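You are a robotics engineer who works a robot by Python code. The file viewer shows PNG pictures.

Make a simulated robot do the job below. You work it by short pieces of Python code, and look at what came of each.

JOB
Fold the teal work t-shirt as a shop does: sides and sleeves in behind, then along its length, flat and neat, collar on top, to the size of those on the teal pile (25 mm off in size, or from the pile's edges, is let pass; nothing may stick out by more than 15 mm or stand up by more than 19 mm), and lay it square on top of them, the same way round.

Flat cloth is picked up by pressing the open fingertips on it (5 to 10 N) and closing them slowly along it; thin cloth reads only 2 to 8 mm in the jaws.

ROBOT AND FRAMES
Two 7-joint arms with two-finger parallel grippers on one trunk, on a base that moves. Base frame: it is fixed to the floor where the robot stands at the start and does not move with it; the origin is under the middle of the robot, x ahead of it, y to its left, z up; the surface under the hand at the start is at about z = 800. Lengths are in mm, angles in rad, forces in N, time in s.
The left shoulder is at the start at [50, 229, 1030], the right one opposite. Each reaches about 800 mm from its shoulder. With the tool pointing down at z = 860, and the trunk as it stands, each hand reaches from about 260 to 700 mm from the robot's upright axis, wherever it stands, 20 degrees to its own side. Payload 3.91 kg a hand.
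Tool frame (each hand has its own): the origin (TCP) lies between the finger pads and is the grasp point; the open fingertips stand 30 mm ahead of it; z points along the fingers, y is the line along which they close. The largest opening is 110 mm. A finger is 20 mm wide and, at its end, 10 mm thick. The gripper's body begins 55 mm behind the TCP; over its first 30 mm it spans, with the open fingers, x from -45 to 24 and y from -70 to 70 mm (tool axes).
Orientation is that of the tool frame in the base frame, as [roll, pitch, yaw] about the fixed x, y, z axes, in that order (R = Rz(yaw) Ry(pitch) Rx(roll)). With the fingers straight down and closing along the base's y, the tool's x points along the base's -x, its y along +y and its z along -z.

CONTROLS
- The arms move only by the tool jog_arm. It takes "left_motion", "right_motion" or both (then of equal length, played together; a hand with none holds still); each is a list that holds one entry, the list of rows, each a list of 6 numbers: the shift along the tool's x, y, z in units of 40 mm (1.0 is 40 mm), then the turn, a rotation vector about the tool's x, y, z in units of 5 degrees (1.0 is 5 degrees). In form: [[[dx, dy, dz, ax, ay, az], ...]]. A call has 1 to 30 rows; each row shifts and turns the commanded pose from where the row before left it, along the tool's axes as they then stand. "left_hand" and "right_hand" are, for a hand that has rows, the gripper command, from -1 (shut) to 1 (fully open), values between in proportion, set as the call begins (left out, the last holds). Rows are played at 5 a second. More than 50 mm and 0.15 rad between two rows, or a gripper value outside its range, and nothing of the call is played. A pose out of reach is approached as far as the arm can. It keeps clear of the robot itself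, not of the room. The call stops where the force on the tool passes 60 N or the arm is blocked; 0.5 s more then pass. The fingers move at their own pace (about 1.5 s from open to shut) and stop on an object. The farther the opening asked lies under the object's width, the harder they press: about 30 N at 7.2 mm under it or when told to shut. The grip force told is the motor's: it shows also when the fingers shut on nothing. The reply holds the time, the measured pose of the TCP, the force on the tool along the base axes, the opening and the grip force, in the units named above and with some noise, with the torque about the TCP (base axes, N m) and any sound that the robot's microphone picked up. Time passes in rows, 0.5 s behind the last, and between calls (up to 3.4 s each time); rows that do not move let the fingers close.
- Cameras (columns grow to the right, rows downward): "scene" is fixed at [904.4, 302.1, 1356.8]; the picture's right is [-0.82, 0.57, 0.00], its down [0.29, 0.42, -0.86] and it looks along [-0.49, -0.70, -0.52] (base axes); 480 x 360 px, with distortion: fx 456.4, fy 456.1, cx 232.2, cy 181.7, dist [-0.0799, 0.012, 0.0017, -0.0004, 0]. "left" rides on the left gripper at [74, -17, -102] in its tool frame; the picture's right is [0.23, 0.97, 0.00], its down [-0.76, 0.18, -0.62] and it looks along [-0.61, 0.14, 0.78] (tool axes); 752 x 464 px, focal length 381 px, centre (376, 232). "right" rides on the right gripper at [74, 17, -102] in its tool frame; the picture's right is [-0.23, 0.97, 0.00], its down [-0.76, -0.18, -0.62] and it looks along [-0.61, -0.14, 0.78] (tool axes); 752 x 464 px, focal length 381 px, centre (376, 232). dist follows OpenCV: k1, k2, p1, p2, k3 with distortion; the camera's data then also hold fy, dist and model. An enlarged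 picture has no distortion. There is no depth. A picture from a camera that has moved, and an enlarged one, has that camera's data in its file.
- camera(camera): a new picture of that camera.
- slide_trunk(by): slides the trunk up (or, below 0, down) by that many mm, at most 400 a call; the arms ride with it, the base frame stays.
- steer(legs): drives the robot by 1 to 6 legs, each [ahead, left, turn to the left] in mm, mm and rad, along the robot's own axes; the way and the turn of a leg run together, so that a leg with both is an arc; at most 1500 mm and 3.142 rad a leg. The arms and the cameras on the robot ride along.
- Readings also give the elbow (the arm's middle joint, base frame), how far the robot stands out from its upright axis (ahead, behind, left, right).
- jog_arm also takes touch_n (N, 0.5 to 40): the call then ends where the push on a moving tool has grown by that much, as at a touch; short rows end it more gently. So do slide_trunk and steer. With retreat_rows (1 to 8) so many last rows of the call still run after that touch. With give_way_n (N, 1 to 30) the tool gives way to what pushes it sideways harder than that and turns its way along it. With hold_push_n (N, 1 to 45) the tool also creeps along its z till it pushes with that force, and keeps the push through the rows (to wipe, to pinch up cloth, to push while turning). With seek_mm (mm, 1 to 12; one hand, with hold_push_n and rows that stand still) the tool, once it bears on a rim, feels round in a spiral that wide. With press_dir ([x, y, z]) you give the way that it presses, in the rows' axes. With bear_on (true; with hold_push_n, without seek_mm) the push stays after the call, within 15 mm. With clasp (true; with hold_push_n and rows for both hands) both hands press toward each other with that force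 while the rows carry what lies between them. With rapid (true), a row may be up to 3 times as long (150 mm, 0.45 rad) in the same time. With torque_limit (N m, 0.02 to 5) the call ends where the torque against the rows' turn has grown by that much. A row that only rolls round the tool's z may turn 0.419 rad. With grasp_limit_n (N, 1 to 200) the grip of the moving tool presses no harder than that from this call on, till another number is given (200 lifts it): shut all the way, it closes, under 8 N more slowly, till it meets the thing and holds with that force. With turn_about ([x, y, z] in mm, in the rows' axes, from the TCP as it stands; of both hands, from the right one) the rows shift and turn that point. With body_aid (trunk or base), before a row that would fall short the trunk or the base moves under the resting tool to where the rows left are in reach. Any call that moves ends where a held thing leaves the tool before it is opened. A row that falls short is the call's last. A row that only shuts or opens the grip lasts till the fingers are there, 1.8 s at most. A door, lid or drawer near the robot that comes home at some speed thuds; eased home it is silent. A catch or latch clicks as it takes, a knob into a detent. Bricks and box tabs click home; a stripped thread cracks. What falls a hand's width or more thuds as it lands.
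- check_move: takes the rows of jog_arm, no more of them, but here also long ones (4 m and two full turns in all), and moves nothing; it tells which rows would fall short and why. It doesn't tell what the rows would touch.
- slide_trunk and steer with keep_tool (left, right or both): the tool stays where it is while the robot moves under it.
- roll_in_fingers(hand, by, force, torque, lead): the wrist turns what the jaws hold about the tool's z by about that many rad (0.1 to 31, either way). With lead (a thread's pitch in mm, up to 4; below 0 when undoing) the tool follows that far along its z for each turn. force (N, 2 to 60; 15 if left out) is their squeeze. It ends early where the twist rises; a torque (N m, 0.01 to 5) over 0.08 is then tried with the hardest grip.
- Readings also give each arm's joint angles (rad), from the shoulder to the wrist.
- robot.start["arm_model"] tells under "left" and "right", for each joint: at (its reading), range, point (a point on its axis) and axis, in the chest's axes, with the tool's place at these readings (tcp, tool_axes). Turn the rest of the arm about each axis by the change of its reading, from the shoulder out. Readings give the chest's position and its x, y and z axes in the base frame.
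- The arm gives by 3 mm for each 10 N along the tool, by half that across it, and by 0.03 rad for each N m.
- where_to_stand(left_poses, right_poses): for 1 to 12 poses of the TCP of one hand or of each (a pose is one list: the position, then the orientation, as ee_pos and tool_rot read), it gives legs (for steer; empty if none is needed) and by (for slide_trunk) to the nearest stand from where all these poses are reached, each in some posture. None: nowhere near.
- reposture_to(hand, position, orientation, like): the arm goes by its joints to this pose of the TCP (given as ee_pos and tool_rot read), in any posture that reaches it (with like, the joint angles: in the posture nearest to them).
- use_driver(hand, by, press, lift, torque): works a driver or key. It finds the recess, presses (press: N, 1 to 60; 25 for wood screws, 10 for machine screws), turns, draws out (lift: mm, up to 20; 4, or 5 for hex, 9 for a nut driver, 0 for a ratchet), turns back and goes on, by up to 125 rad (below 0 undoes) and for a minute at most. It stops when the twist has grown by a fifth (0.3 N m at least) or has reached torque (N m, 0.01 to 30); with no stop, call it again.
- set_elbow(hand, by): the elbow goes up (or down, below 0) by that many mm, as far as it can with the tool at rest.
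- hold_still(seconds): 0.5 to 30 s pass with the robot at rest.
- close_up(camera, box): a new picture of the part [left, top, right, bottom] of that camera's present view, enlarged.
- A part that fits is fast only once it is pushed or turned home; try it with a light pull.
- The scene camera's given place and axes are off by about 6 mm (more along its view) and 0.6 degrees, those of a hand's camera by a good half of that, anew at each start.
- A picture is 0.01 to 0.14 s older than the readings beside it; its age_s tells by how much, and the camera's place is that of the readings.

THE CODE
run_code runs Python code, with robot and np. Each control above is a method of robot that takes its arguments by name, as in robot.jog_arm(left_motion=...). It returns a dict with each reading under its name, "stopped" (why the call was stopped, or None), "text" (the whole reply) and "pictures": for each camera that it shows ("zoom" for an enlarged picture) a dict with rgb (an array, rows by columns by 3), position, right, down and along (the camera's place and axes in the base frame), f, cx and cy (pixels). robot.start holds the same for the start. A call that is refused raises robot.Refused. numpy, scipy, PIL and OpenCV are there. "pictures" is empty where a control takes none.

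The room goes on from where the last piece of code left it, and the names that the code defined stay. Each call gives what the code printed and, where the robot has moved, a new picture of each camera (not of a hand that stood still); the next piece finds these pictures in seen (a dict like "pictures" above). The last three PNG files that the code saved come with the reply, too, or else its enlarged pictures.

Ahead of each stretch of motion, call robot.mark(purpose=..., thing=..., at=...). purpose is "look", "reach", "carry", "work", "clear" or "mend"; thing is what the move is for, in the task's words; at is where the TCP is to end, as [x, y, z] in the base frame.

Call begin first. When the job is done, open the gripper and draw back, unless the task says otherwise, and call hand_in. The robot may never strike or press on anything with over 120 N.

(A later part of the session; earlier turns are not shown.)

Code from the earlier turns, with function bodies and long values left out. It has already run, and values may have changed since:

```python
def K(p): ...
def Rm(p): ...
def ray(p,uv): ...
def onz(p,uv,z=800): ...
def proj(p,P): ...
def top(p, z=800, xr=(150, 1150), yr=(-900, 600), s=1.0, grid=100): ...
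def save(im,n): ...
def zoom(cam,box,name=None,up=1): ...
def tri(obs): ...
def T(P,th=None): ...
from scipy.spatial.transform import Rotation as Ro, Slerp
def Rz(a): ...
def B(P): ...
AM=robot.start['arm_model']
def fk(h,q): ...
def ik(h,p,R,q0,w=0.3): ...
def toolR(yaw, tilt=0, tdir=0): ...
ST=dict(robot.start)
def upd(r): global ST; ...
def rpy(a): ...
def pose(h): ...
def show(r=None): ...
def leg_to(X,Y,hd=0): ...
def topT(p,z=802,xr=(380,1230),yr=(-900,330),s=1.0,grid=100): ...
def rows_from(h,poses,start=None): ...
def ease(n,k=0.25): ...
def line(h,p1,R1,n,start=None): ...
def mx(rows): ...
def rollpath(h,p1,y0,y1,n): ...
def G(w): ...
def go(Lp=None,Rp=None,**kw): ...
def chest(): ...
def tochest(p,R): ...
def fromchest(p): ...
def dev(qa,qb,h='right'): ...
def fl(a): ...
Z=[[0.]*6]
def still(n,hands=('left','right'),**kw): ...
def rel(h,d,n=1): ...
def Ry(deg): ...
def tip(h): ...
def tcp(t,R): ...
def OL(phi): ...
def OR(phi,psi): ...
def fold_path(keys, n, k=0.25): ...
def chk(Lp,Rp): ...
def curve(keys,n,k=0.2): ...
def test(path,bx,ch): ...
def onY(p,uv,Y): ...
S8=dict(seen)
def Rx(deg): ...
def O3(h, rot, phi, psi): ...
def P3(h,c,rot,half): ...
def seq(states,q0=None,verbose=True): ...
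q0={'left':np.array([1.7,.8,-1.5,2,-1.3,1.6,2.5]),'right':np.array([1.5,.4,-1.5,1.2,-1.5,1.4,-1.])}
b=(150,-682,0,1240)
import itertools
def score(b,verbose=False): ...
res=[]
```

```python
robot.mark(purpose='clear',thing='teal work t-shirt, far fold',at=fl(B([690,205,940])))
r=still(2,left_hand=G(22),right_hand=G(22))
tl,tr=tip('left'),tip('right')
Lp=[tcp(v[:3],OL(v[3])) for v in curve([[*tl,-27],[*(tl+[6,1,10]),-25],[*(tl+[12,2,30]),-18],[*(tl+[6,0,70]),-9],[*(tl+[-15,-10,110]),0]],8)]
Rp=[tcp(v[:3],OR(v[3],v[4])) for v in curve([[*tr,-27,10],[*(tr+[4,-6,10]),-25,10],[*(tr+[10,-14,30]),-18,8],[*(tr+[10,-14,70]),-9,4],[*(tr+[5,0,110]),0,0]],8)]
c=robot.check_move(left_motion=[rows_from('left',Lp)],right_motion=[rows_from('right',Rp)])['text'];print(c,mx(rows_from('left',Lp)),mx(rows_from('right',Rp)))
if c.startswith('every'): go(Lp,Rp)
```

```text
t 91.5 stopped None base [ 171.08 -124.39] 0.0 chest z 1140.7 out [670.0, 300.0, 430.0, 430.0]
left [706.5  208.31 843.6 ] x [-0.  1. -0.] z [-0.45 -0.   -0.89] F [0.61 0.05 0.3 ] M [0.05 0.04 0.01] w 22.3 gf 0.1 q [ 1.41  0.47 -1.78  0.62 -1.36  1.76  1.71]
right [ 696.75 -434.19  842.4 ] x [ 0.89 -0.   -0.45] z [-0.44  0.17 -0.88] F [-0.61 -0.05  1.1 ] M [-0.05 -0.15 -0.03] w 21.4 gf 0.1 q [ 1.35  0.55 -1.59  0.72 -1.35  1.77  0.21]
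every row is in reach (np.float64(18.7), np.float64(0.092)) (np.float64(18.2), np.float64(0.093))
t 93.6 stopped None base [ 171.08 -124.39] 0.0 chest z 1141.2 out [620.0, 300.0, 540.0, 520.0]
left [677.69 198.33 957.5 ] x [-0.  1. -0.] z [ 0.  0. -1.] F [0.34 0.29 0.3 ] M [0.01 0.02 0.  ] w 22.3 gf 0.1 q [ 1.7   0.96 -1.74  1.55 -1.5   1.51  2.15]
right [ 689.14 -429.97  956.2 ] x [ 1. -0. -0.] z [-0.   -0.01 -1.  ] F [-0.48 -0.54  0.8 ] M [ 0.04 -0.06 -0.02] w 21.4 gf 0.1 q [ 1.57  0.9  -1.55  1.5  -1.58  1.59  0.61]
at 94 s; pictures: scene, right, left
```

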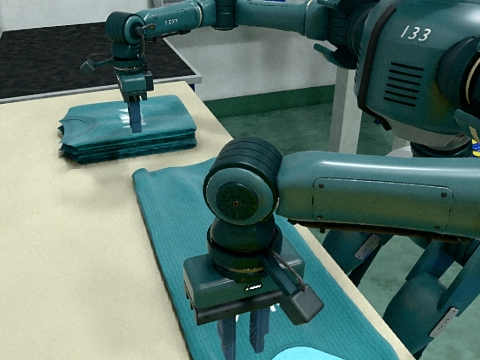

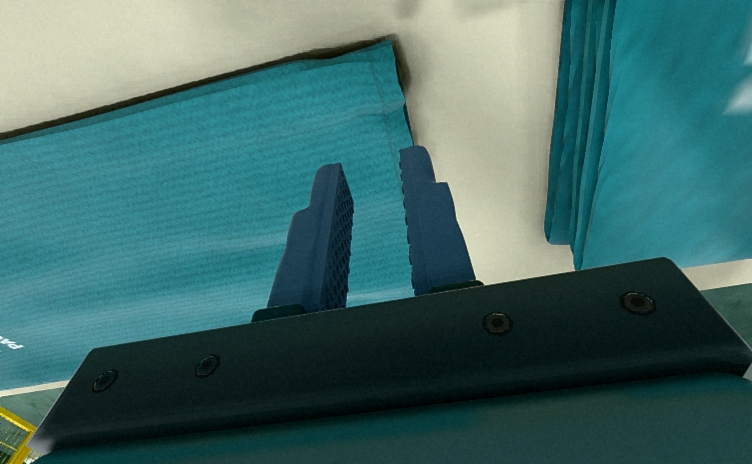

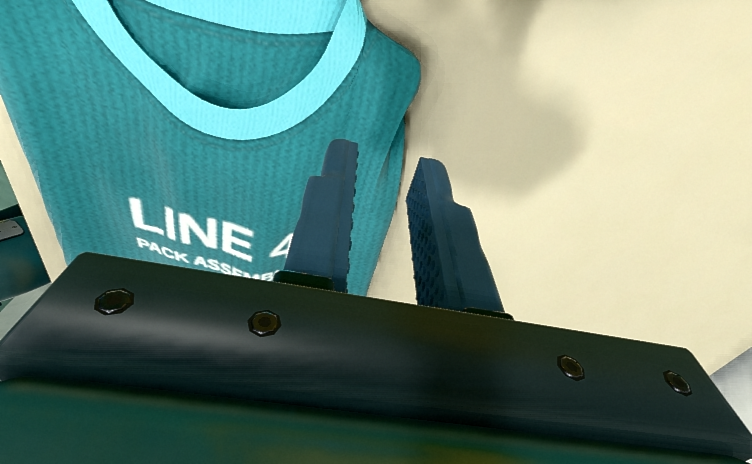

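```python
S9=dict(seen)
save(topT(S9['left'],z=810,xr=(390,790),yr=(-60,290),s=2,grid=50),'a.png')
save(topT(S9['right'],z=808,xr=(390,790),yr=(-520,60),s=2,grid=50),'b.png')
zoom('right',[300,10,460,130],'c.png',1.3)
```

```text
at 94 s; pictures: a.png, b.png, c.png
```

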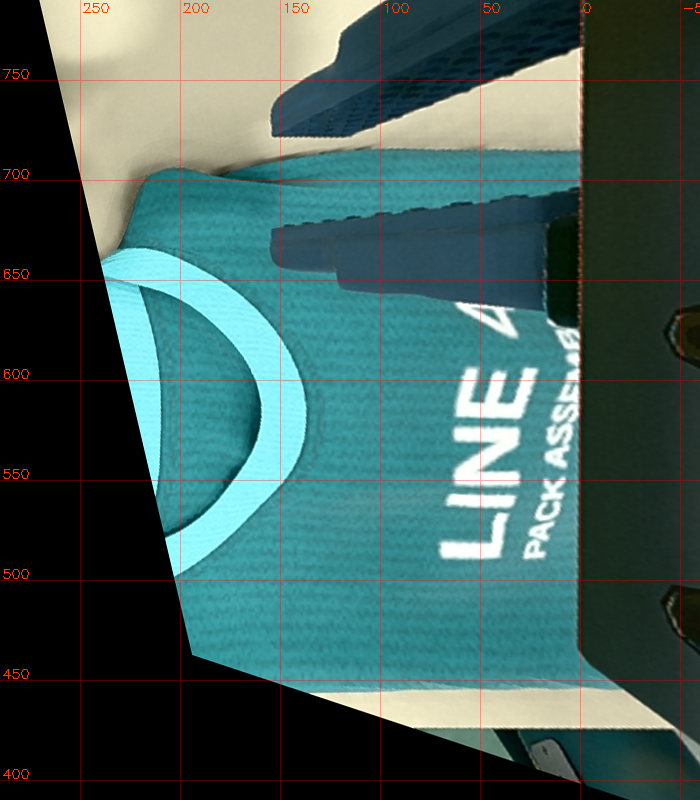

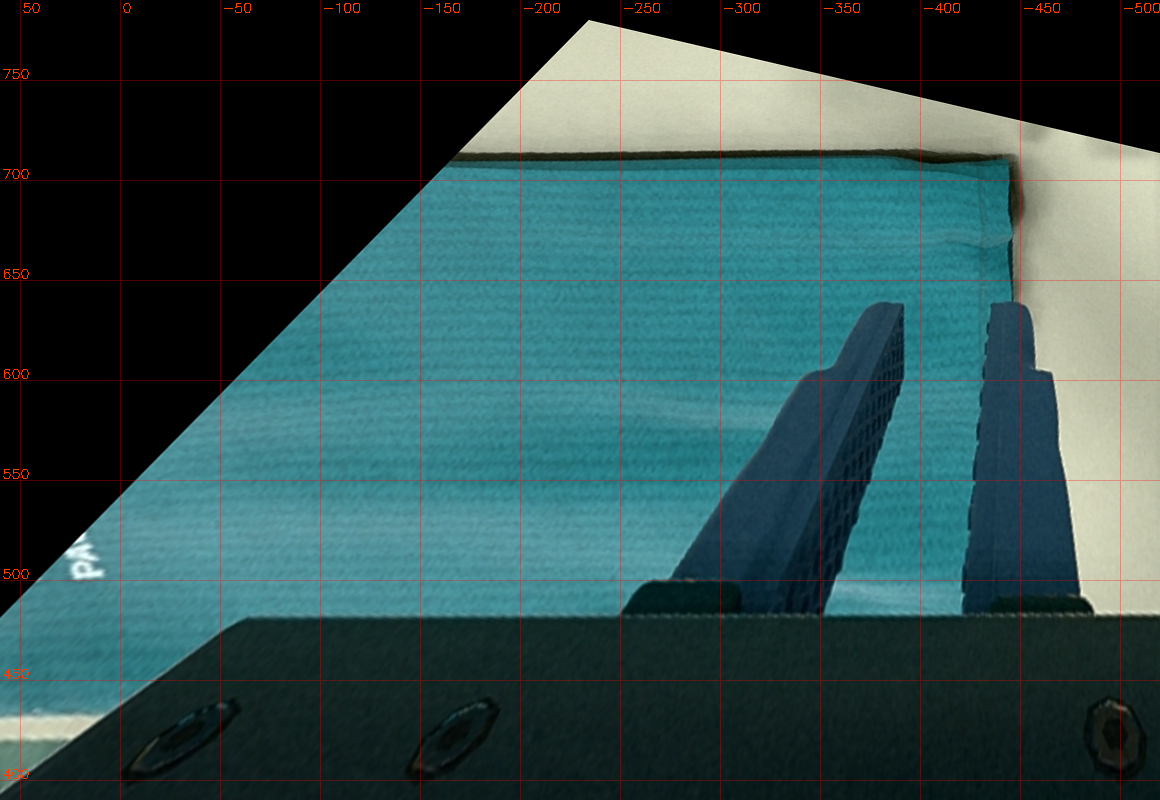

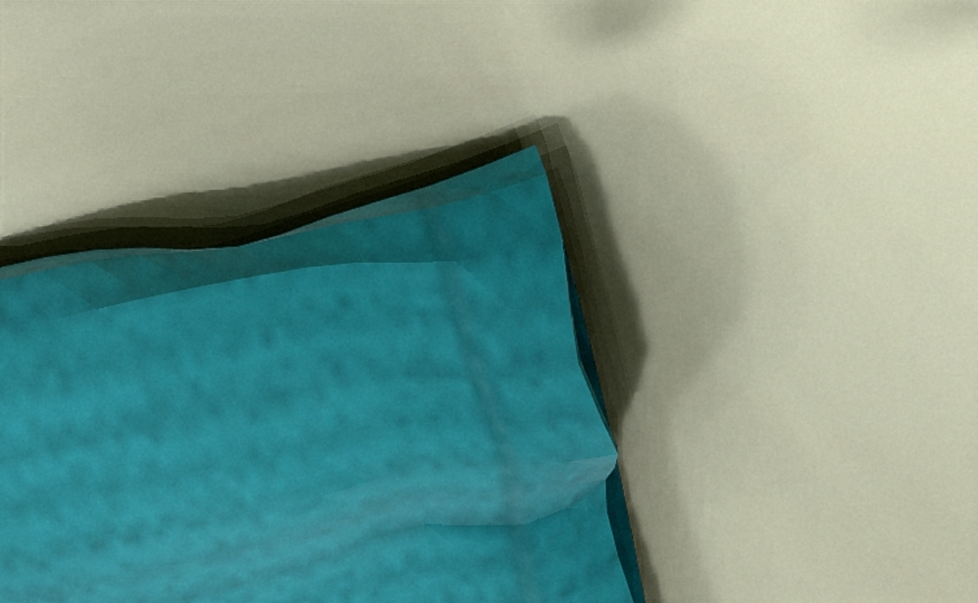

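```python
zt=zoom('left',[110,170,310,290],'a.png',1.5)
zc9=zoom('left',[60,0,430,150])
robot.mark(purpose='reach',thing='teal work t-shirt, both side edges at half length',at=fl(B([452,-100,830])))
bt=np.array([160,-290.]);hd=42;b0=T(np.array(ST['robot x, y, heading'][:2]))
A=Rz(-np.radians(hd));P={}
for h in ('left','right'):
    p,R=tcp(P3(h,(574,-100,0),90,122),O3(h,90,0,7))
    q=A@(p-[*bt,0]);P[h]=(np.array([q[0]+b0[0],q[1]+b0[1],925.]),A@R)
print(P)
Lp=line('left',*P['left'],14);Rp=line('right',*P['right'],14)
c=robot.check_move(left_motion=[rows_from('left',Lp)],right_motion=[rows_from('right',Rp)])['text'];print(c,mx(rows_from('left',Lp)),mx(rows_from('right',Rp)))
if c.startswith('every'):
    go(Lp,Rp,left_hand=G(44),right_hand=G(44))
    upd(robot.slide_trunk(by=110))
    upd(robot.steer(legs=[leg_to(*bt,hd)]));show()
```

```text
{'left': (array([ 512.5 , -176.13,  925.  ]), array([[ 0.67,  0.74,  0.09],
       [ 0.74, -0.66, -0.08],
       [ 0.  ,  0.12, -0.99]])), 'right': (array([ 699.26, -344.3 ,  925.  ]), array([[ 0.67,  0.74, -0.09],
       [ 0.74, -0.66,  0.08],
       [ 0.  , -0.12, -0.99]]))}
every row is in reach (np.float64(35.8), np.float64(0.065)) (np.float64(8.0), np.float64(0.074))
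t 96.8 stopped None base [ 171.08 -124.39] 0.0 chest z 1139.8 out [630.0, 300.0, 320.0, 480.0]
left [ 513.05 -176.06  925.4 ] x [0.67 0.74 0.  ] z [ 0.09 -0.08 -0.99] F [0.31 0.8  0.4 ] M [-0.01  0.03  0.  ] w 44.4 gf 0.0 q [ 1.64  0.16 -1.72  1.92 -1.66  1.36  2.61]
right [ 699.51 -342.85  924.7 ] x [0.67 0.75 0.  ] z [-0.09  0.08 -0.99] F [-0.19 -0.05  0.8 ] M [-0.04 -0.01 -0.02] w 43.5 gf 0.1 q [ 1.51  0.69 -1.55  1.39 -1.5   1.55 -0.15]
t 105.1 stopped stopped in leg 1: the robot was blocked (the scanner: something stands in the base's way); the commanded pose is now the measured one base [ 161.38 -281.93] 39.9 chest z 1251.2 out [620.0, 300.0, 320.0, 480.0]
left [ 455.12 -104.45 1035.1 ] x [ 0.04  1.   -0.  ] z [ 0.12 -0.01 -0.99] F [0.21 0.37 0.4 ] M [ 0.01  0.08 -0.01] w 44.4 gf 0.1 q [ 1.64  0.16 -1.72  1.93 -1.66  1.36  2.62]
right [ 705.88 -113.02 1035.3 ] x [0.03 1.   0.  ] z [-0.12  0.01 -0.99] F [-0.16 -0.56  1.  ] M [ 0.04 -0.05 -0.03] w 43.5 gf 0.0 q [ 1.51  0.69 -1.57  1.39 -1.49  1.55 -0.15]
at 105 s; pictures: scene, right, left, a.png
```

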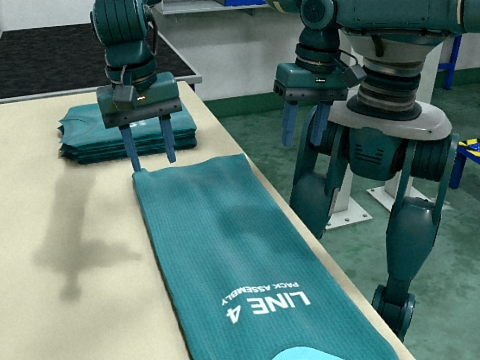

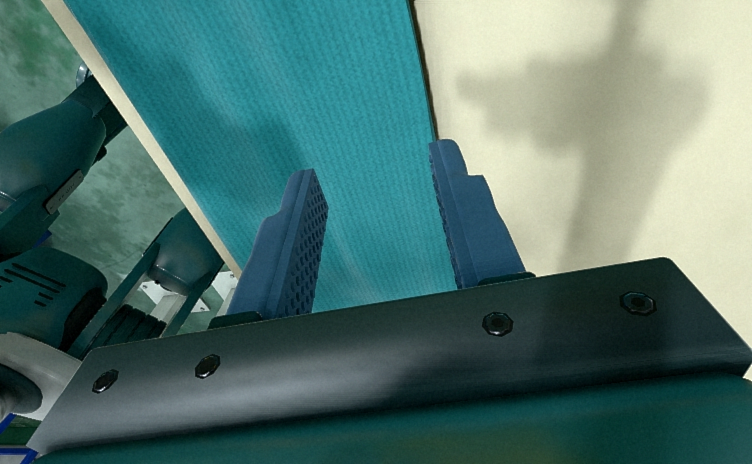

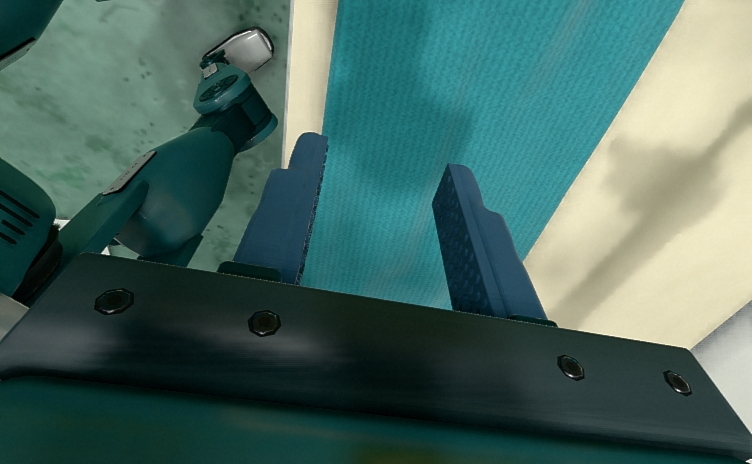

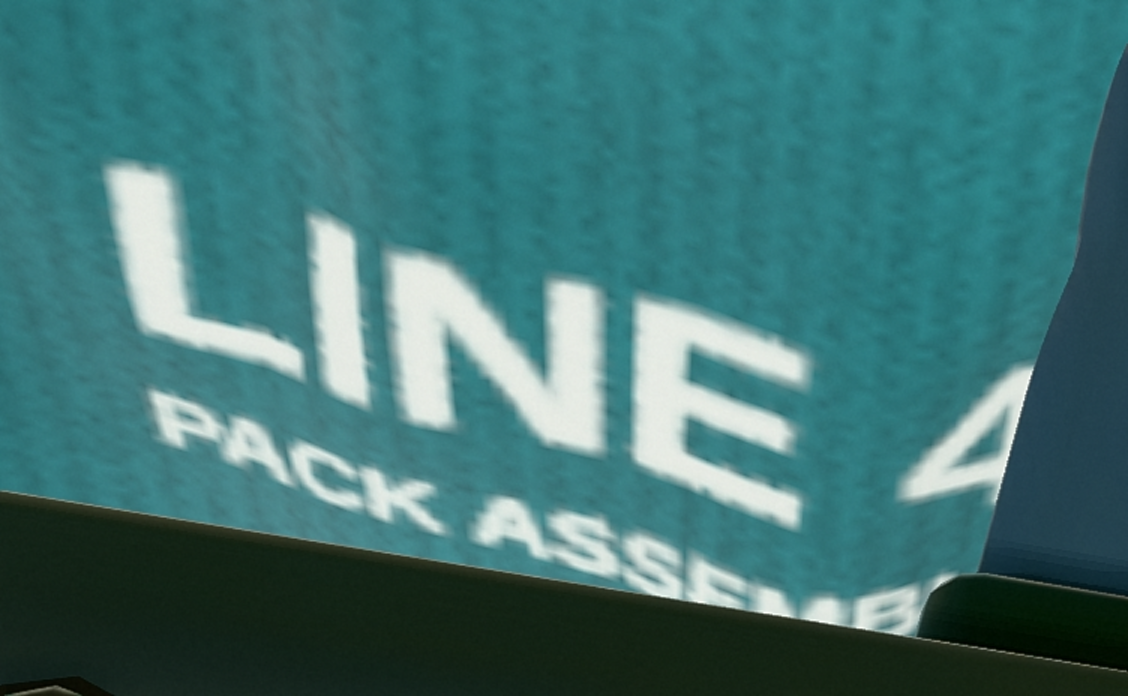

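```python
S10=dict(seen)
zs=zoom('scene',[210,270,330,345],'a.png',2)
save(topT(S10['scene'],z=810,xr=(390,790),yr=(-520,290),s=1.5,grid=50),'b.png')
a=topT(S10['left'],z=804,xr=(390,790),yr=(-420,0),s=1.5,grid=50);b=topT(S10['right'],z=804,xr=(390,790),yr=(-420,0),s=1.5,grid=50)
save(np.hstack([a,b]),'c.png')
```

```text
at 105 s; pictures: a.png, b.png, c.png
```

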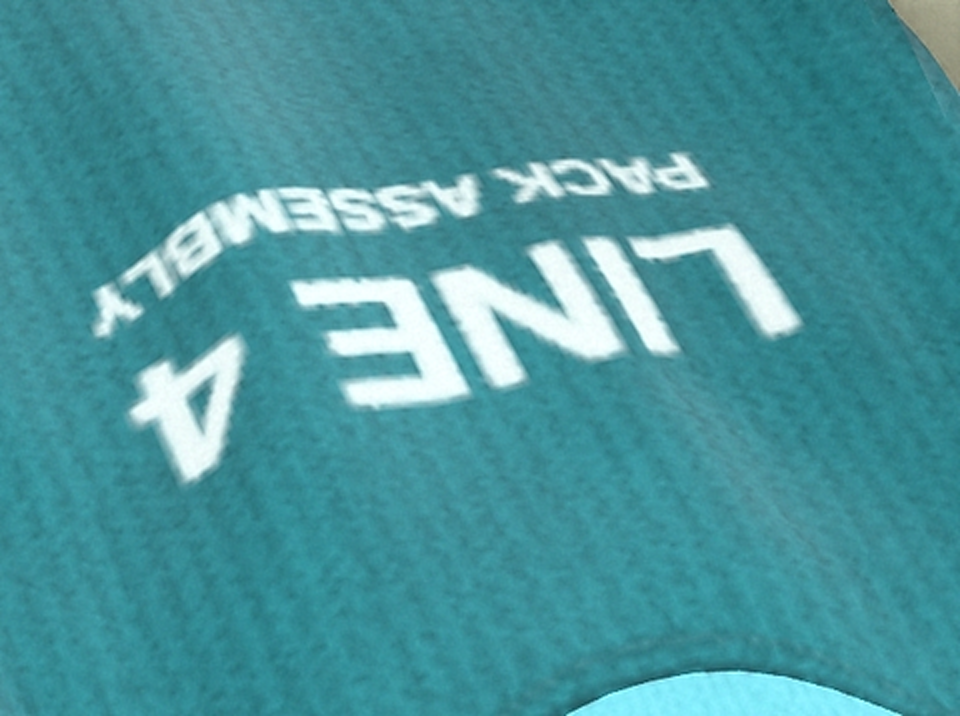

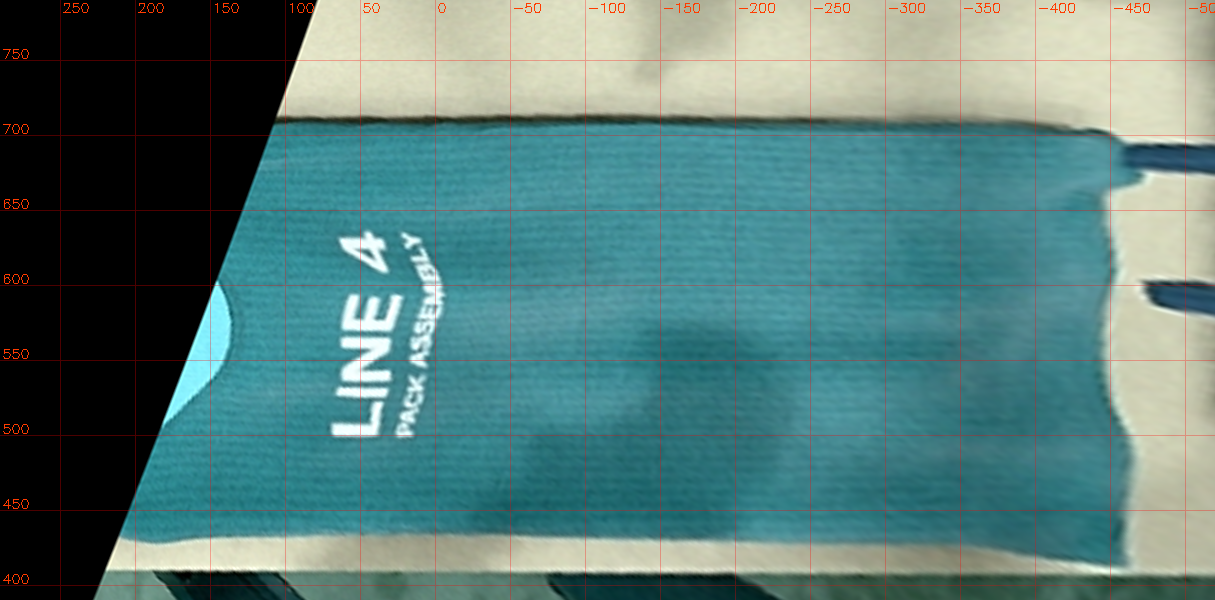

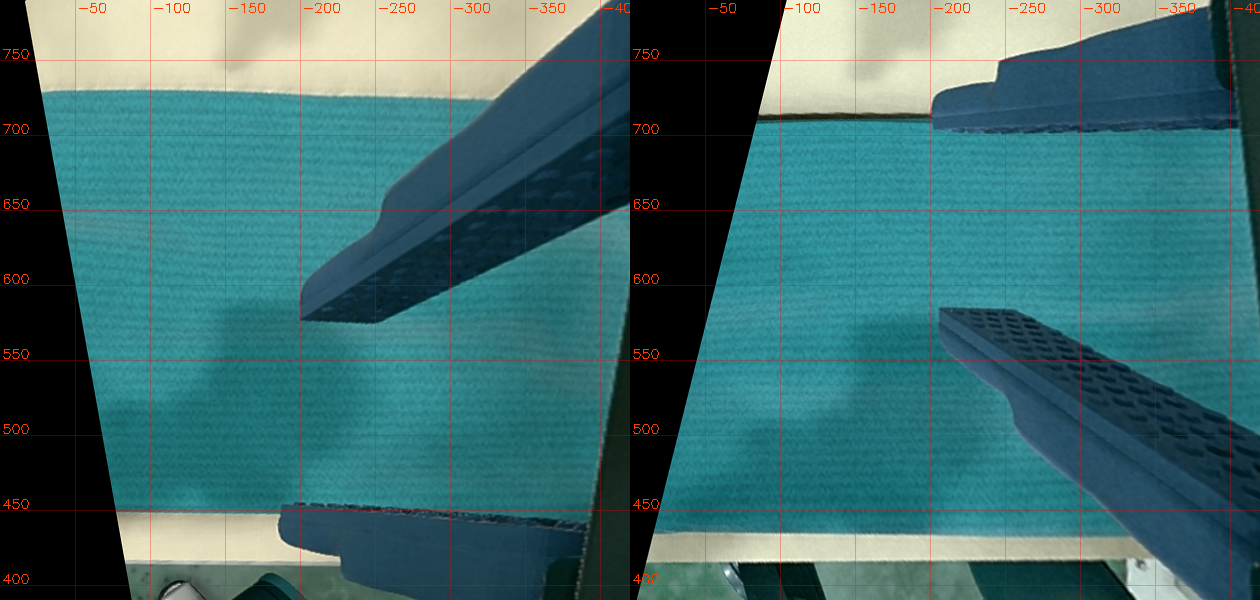

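```python
YF=-106
robot.mark(purpose='reach',thing='teal work t-shirt, both side edges at half length',at=fl(B([458,YF,832])))
Lp=line('left',*tcp([461,YF,817],O3('left',90,0,7)),8);Rp=line('right',*tcp([696,YF,815],O3('right',90,0,7)),8)
chk(Lp,Rp);go(Lp,Rp)
```

```text
(np.float64(28.5), np.float64(0.006)) (np.float64(28.9), np.float64(0.005))
every row is in reach
t 107.2 stopped None base [ 161.4  -282.02] 39.9 chest z 1251.1 out [630.0, 300.0, 300.0, 440.0]
left [ 457.01 -105.72  846.9 ] x [-0.  1.  0.] z [ 0.12  0.   -0.99] F [-0.    0.41  0.5 ] M [-0.    0.05 -0.01] w 44.4 gf 0.1 q [ 1.3   0.07 -2.01  1.67 -2.03  1.11  2.65]
right [ 699.83 -106.43  844.1 ] x [0. 1. 0.] z [-0.13  0.   -0.99] F [ 0.   -0.41  1.  ] M [ 0.03 -0.03 -0.03] w 43.5 gf 0.0 q [ 1.19  0.53 -1.64  1.1  -1.62  1.22 -0.3 ]
at 107 s; pictures: scene, right, left
```

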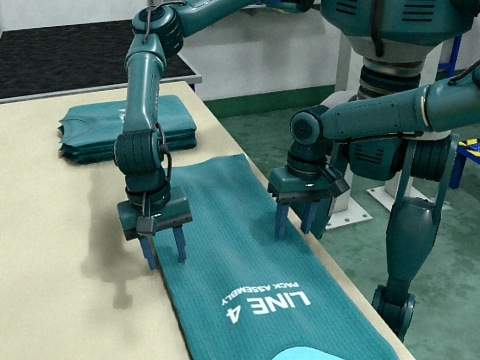

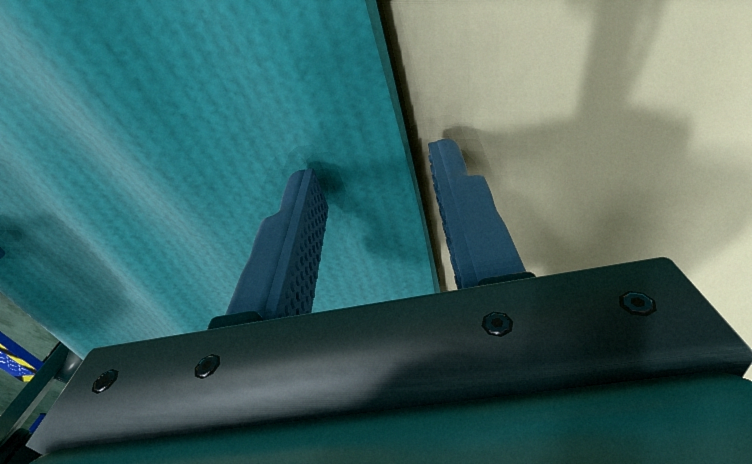

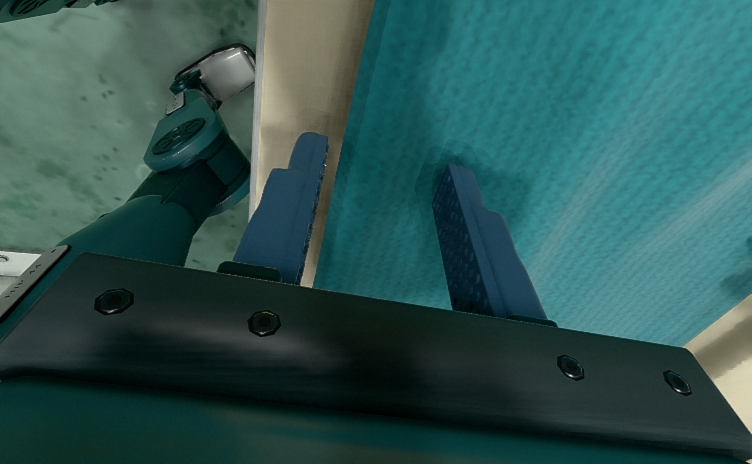

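```python
print(T(onz(seen['left'],[[346,130],[330,215]],804)),T(onz(seen['right'],[[405,130],[425,230]],804)),tip('left'),tip('right'))
robot.mark(purpose='work',thing='teal work t-shirt: pinch both side edges at half length',at=fl(B([472,YF,831])))
M0={h:(T(np.array(ST[h+'_moment'])),T(np.array(ST[h+'_force']))) for h in ('left','right')}
r=upd(robot.jog_arm(left_motion=[rel('left',[0,0,-12],2)+Z*3],right_motion=[rel('right',[0,0,-11.5],2)+Z*3],hold_push_n=7));show()
for h in ('left','right'):
    if ST[h+'_force'][2]<5.5: still(4,hands=(h,),hold_push_n=7.5)
for h in ('left','right'):
    dm=T(np.array(ST[h+'_moment']))-M0[h][0];df=T(np.array(ST[h+'_force']))-M0[h][1]
    print(h,tip(h),df,dm,'lever X from TCP',-(dm[1]+0.03*df[0])/df[2]*1000)
```

```text
[[ 448.08  -94.94  804.  ]
 [ 448.3  -137.61  804.  ]] [[ 709.1   -94.28  804.  ]
 [ 709.1  -145.05  804.  ]] [ 460.61 -105.6   817.12] [ 696.07 -106.36  814.34]
t 108.4 stopped None base [ 161.38 -281.93] 39.9 chest z 1251.0 out [630.0, 300.0, 300.0, 430.0]
left [ 457.64 -106.17  832.6 ] x [0. 1. 0.] z [ 0.12  0.   -0.99] F [-0.38  1.86  5.7 ] M [ 0.04  0.17 -0.01] w 44.2 gf 0.0 q [ 1.27  0.06 -2.02  1.63 -2.04  1.09  2.63]
right [ 698.83 -106.18  830.2 ] x [0. 1. 0.] z [-0.13  0.   -0.99] F [-0.07 -0.53  1.1 ] M [ 0.05 -0.05 -0.03] w 43.5 gf 0.1 q [ 1.17  0.51 -1.65  1.06 -1.63  1.2  -0.32]
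t 109.5 stopped None base [ 161.4  -282.02] 39.9 chest z 1251.0 out [620.0, 300.0, 300.0, 430.0]
left [ 457.54 -106.2   832.7 ] x [0. 1. 0.] z [ 0.12  0.   -0.99] F [-0.34  2.08  6.2 ] M [ 0.04  0.19 -0.04] w 44.2 gf 0.0 q [ 1.27  0.06 -2.02  1.63 -2.05  1.09  2.64]
right [ 698.73 -106.2   829.7 ] x [-0.  1. -0.] z [-0.12 -0.   -0.99] F [-1.7  -2.61  7.7 ] M [-0.1  -0.16 -0.11] w 43.2 gf 0.1 q [ 1.17  0.51 -1.65  1.06 -1.64  1.2  -0.31]
left [ 461.15 -106.08  802.92] [-0.33  1.67  5.7 ] [ 0.05  0.14 -0.03] lever X from TCP -22.164603396198732
right [ 695.27 -106.26  799.9 ] [-1.7 -2.2  6.7] [-0.13 -0.13 -0.08] lever X from TCP 26.632565767714457
at 109 s; pictures: scene, right, left
```

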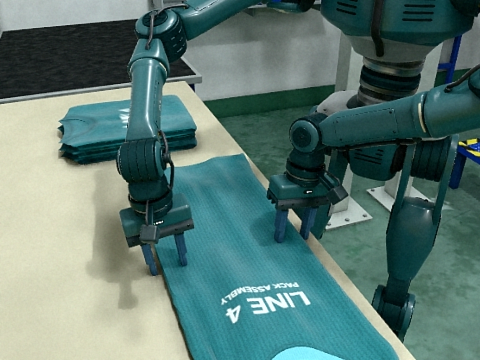

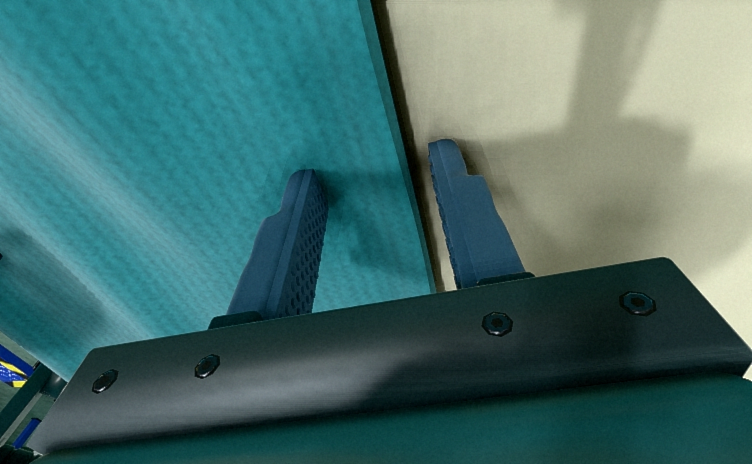

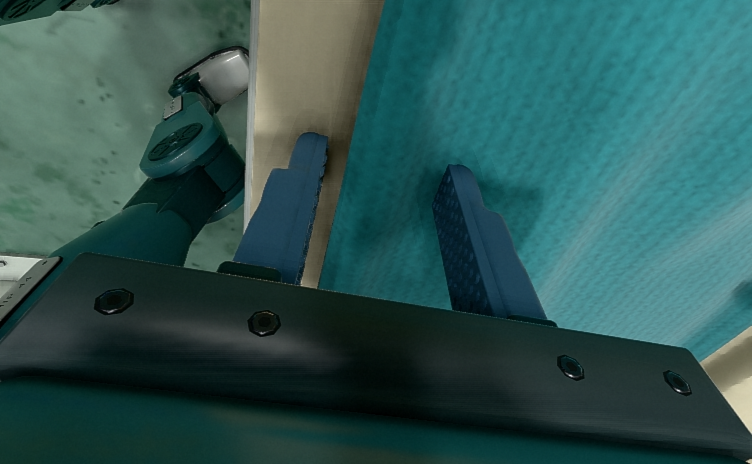

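```python
for w in (36,28,20):
    r=upd(robot.jog_arm(left_motion=[rel('left',[4,0,-0.4])],right_motion=[rel('right',[-4,0,-0.4])],left_hand=G(w),right_hand=G(w),hold_push_n=7))
    print(r['time'],[(tip(h),r[h+'_force'],r[h+'_moment'],r[h+'_grip_width'],r[h+'_gripper_force']) for h in ('left','right')])
zoom('left',[280,70,480,230],'a.png',1.2);zoom('right',[280,70,480,230],'b.png',1.2)
```

```text
110.6 [(array([ 465.75, -106.56,  802.22]), [-0.9, 1.2, 7.0], [0.03, 0.2, -0.02], 35.9, 0.0), (array([ 693.83, -105.91,  799.39]), [2.7, -1.6, 6.2], [-0.07, -0.22, -0.01], 36.6, 0.8)]
111.8 [(array([ 468.81, -106.31,  801.83]), [-0.6, 0.9, 6.0], [0.06, 0.17, -0.01], 27.5, 0.1), (array([ 689.91, -105.93,  798.88]), [3.3, -1.2, 6.5], [-0.05, -0.2, 0.03], 26.5, 1.4)]
113.0 [(array([ 472.51, -105.94,  801.63]), [-5.8, 1.7, 9.1], [0.12, 0.23, -0.03], 21.9, 0.9), (array([ 683.96, -105.54,  798.5 ]), [1.8, -1.2, 6.1], [0.01, -0.14, -0.02], 20.2, 0.3)]
at 113 s; pictures: scene, right, left, a.png, b.png
```

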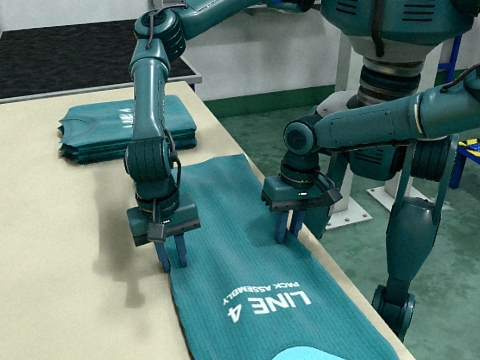

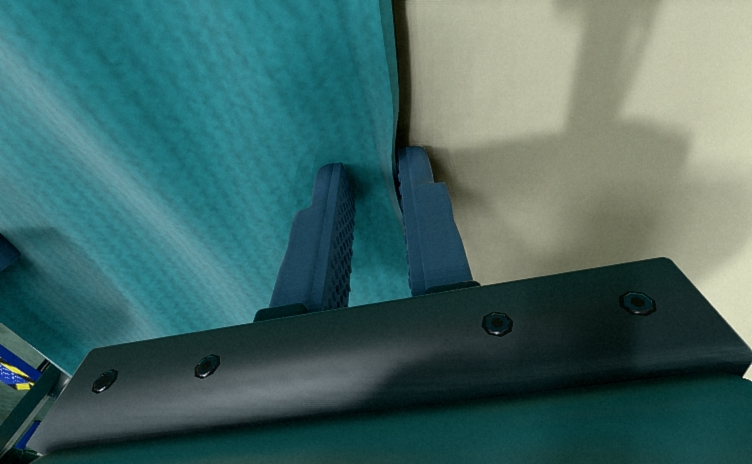

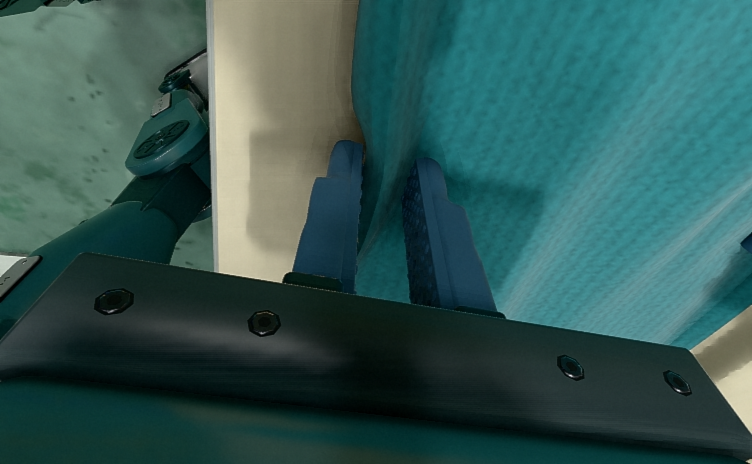

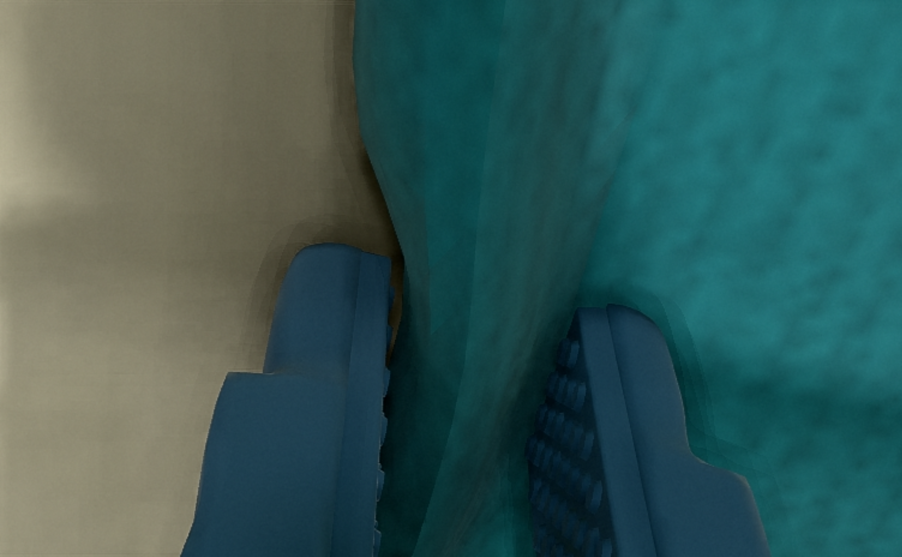

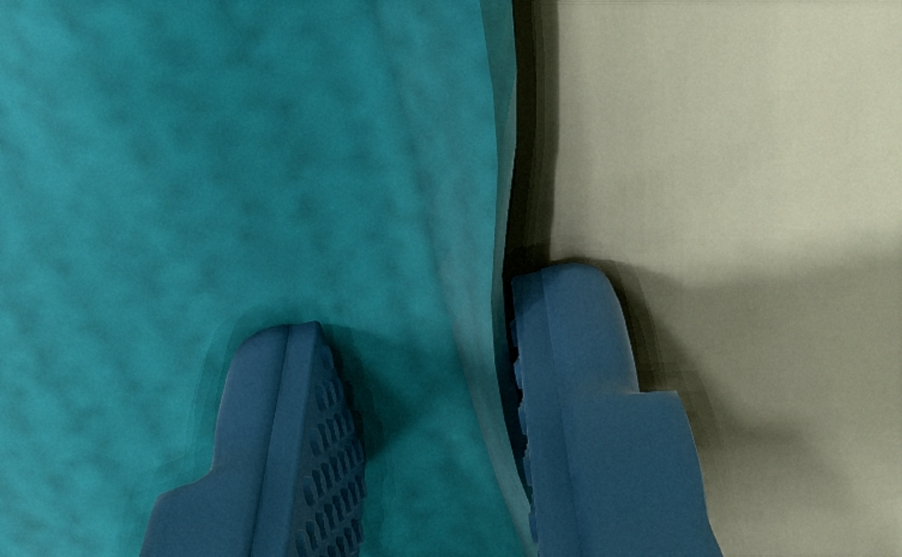

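```python
r=upd(robot.jog_arm(left_motion=[rel('left',[3,0,0])],right_motion=[rel('right',[-3,0,0])],left_hand=G(13),right_hand=G(13),hold_push_n=6))
r=upd(robot.jog_arm(left_motion=[rel('left',[2,0,0])+Z*2],right_motion=[rel('right',[-2,0,0])+Z*2],left_hand=-1,right_hand=-1,hold_push_n=6));show()
print(tip('left'),tip('right'))
zoom('left',[280,70,480,230],'a.png',1.2);zoom('right',[280,70,480,230],'b.png',1.2)
def path3(keys,n,k=0.25):
    # keys: rows of [cx,cy,z,rot,half,phi,psi]
    V=curve(keys,n,k)
    return [[tcp(P3(h,v[:3],v[3],v[4]),O3(h,v[3],v[5],v[6])) for v in V] for h in ('left','right')]
tl,tr=tip('left'),tip('right');c=(tl+tr)/2;half=(tr[0]-tl[0])/2
if min(ST['left_grip_width'],ST['right_grip_width'])>3:
    robot.mark(purpose='work',thing='teal work t-shirt: fold along its length',at=fl(B([470,YF,920])))
    pp=path3([[*c,90,half,0,7],[c[0],c[1],830,90,half+3,0,12],[c[0],c[1]+3,890,90,half+8,0,22]],8)
    chk(*pp);go(*pp)
```

```text
t 115.4 stopped None base [ 161.38 -281.93] 39.9 chest z 1250.9 out [610.0, 300.0, 300.0, 440.0]
left [ 473.33 -106.11  832.  ] x [0. 1. 0.] z [ 0.12 -0.   -0.99] F [-2.45  0.29  6.1 ] M [0.02 0.09 0.01] w 4.2 gf 29.9 q [ 1.26  0.04 -2.    1.56 -2.02  1.08  2.59]
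right [ 681.28 -105.06  828.4 ] x [0. 1. 0.] z [-0.12  0.01 -0.99] F [-0.03  0.92  4.7 ] M [ 0.06 -0.06 -0.03] w 3.6 gf 3.5 q [ 1.16  0.53 -1.66  1.14 -1.66  1.19 -0.25]
[ 477.03 -106.13  802.23] [ 677.67 -104.9   798.62]
(np.float64(13.6), np.float64(0.04)) (np.float64(13.6), np.float64(0.04))
every row is in reach
t 117.6 stopped None base [ 161.38 -281.93] 39.9 chest z 1251.2 out [650.0, 300.0, 340.0, 430.0]
left [ 459.25 -102.03  916.2 ] x [-0.01  1.    0.  ] z [ 0.37  0.   -0.93] F [1.09 0.18 0.3 ] M [ 0.03  0.14 -0.01] w 4.1 gf 30.1 q [ 1.28  0.23 -1.85  1.97 -2.34  1.22  2.8 ]
right [ 697.1  -103.11  915.7 ] x [-0.    1.   -0.01] z [-0.38 -0.01 -0.93] F [-0.87 -0.64  0.5 ] M [ 0.05 -0.08 -0.05] w 2.6 gf 30.0 q [ 1.26  0.53 -1.53  0.99 -1.38  1.49 -0.45]
at 118 s; pictures: scene, right, left, a.png, b.png
```

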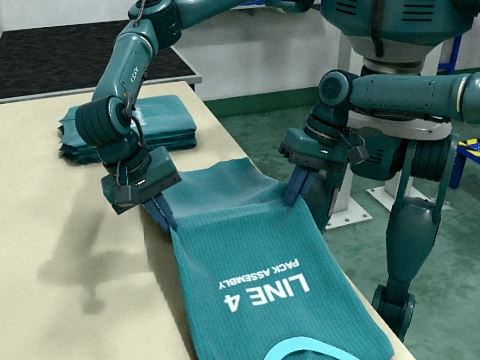

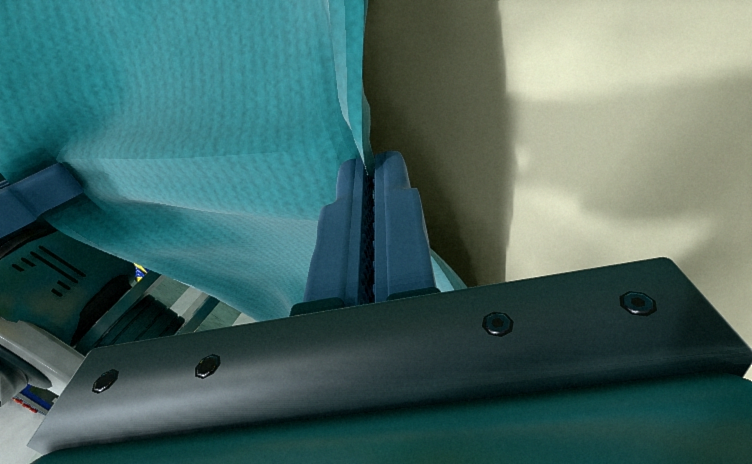

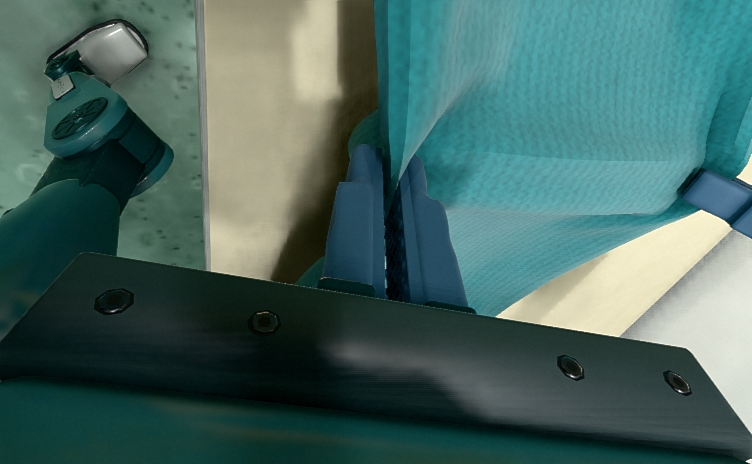

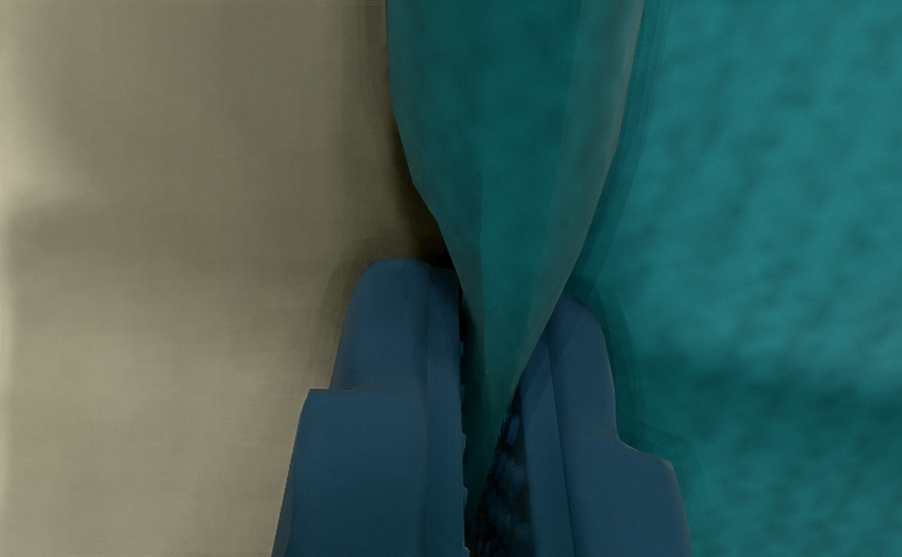

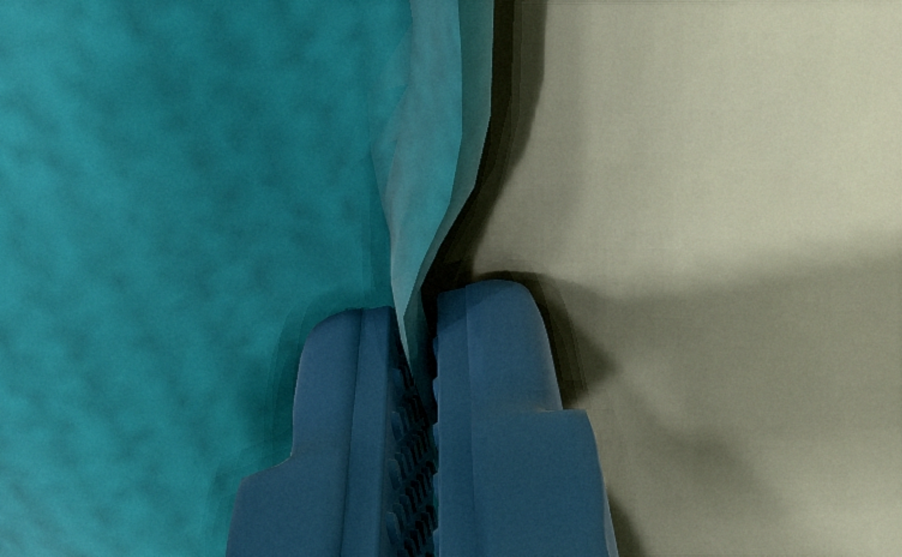

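```python
zoom('scene',[120,170,240,300],'a.png',2)
zoom('left',[260,40,500,300],'b.png',1.5)
zoom('right',[240,40,520,320],'c.png',1.5)
```

```text
at 118 s; pictures: a.png, b.png, c.png
```

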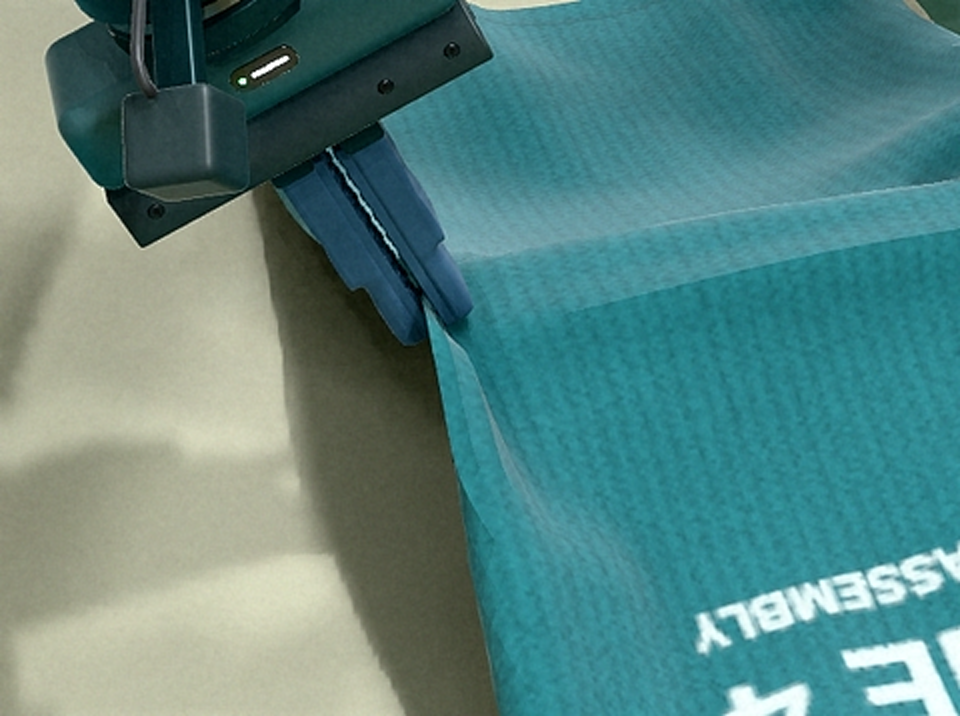

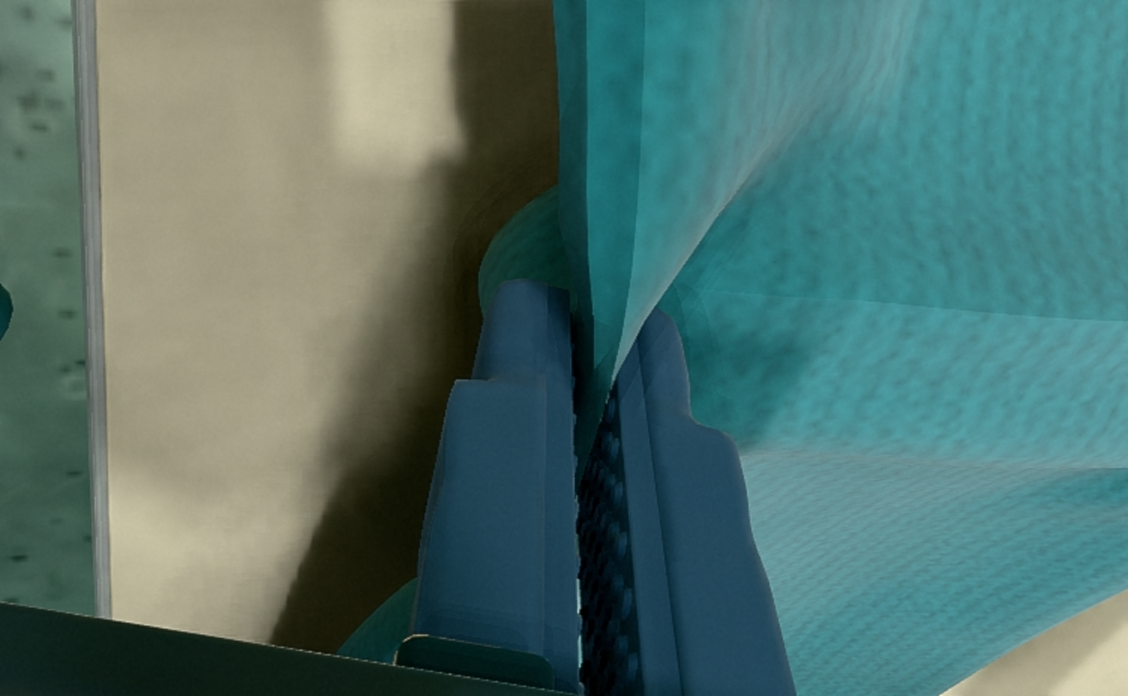

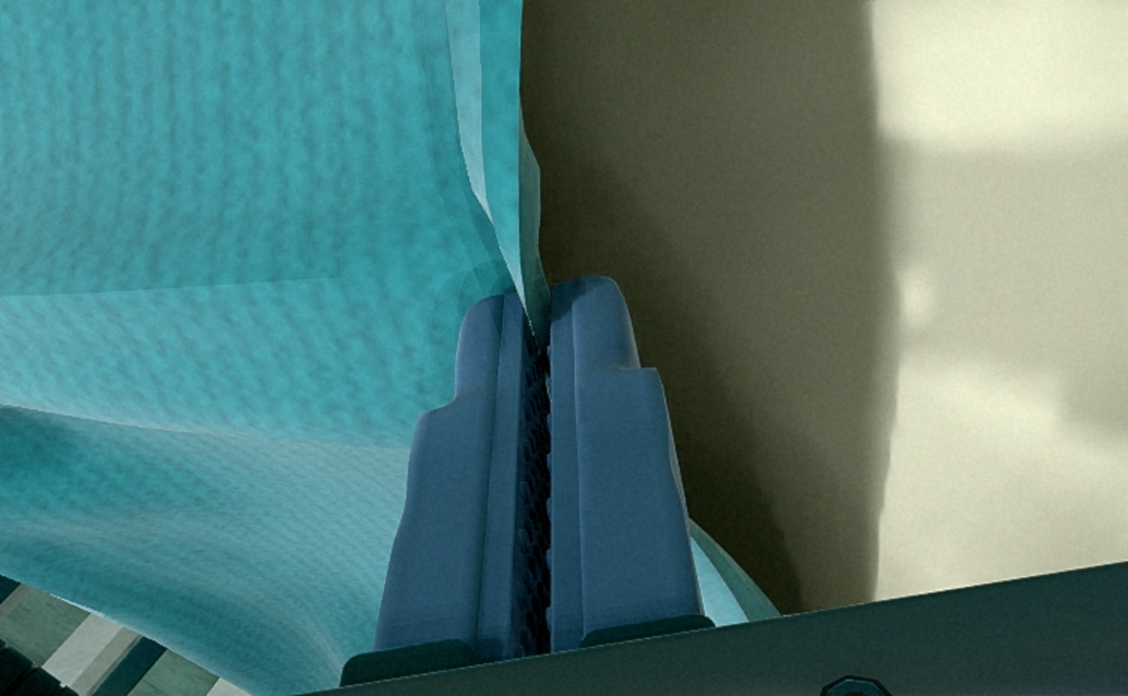

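```python
S11=dict(seen)
print(tip('left'),tip('right'))
for z in (803,815,835,860): print(z,T(onz(S11['left'],[[349,145],[360,120],[378,108],[300,284],[325,258]],z)))
print('table edge',T(onz(S11['left'],[[205,100]],797)))
for z in (797,830): print('below left tip',proj(S11['left'],B([470,-102,z])),'below right tip',proj(S11['right'],B([686,-103,z])))
save(topT(S11['scene'],z=808,xr=(390,790),yr=(-520,290),s=1.5,grid=50),'a.png')
```

```text
[ 470.48 -101.95  888.38] [ 685.85 -103.34  887.89]
803 [[ 495.9  -134.86  803.  ]
 [ 499.57 -117.94  803.  ]
 [ 509.48 -109.6   803.  ]
 [ 479.13 -259.94  803.  ]
 [ 495.87 -233.06  803.  ]]
815 [[ 490.49 -128.53  815.  ]
 [ 493.95 -112.61  815.  ]
 [ 503.26 -104.77  815.  ]
 [ 474.72 -246.17  815.  ]
 [ 490.46 -220.89  815.  ]]
835 [[ 481.48 -117.97  835.  ]
 [ 484.57 -103.73  835.  ]
 [ 492.9   -96.71  835.  ]
 [ 467.37 -223.22  835.  ]
 [ 481.45 -200.6   835.  ]]
860 [[ 470.21 -104.77  860.  ]
 [ 472.84  -92.62  860.  ]
 [ 479.95  -86.63  860.  ]
 [ 458.17 -194.53  860.  ]
 [ 470.19 -175.24  860.  ]]
table edge [[ 414.36 -115.46  797.  ]]
below left tip [[313.49  84.9 ]] below right tip [[436.37  83.64]]
below left tip [[330.47 110.39]] below right tip [[419.32 109.59]]
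at 118 s; pictures: a.png
```

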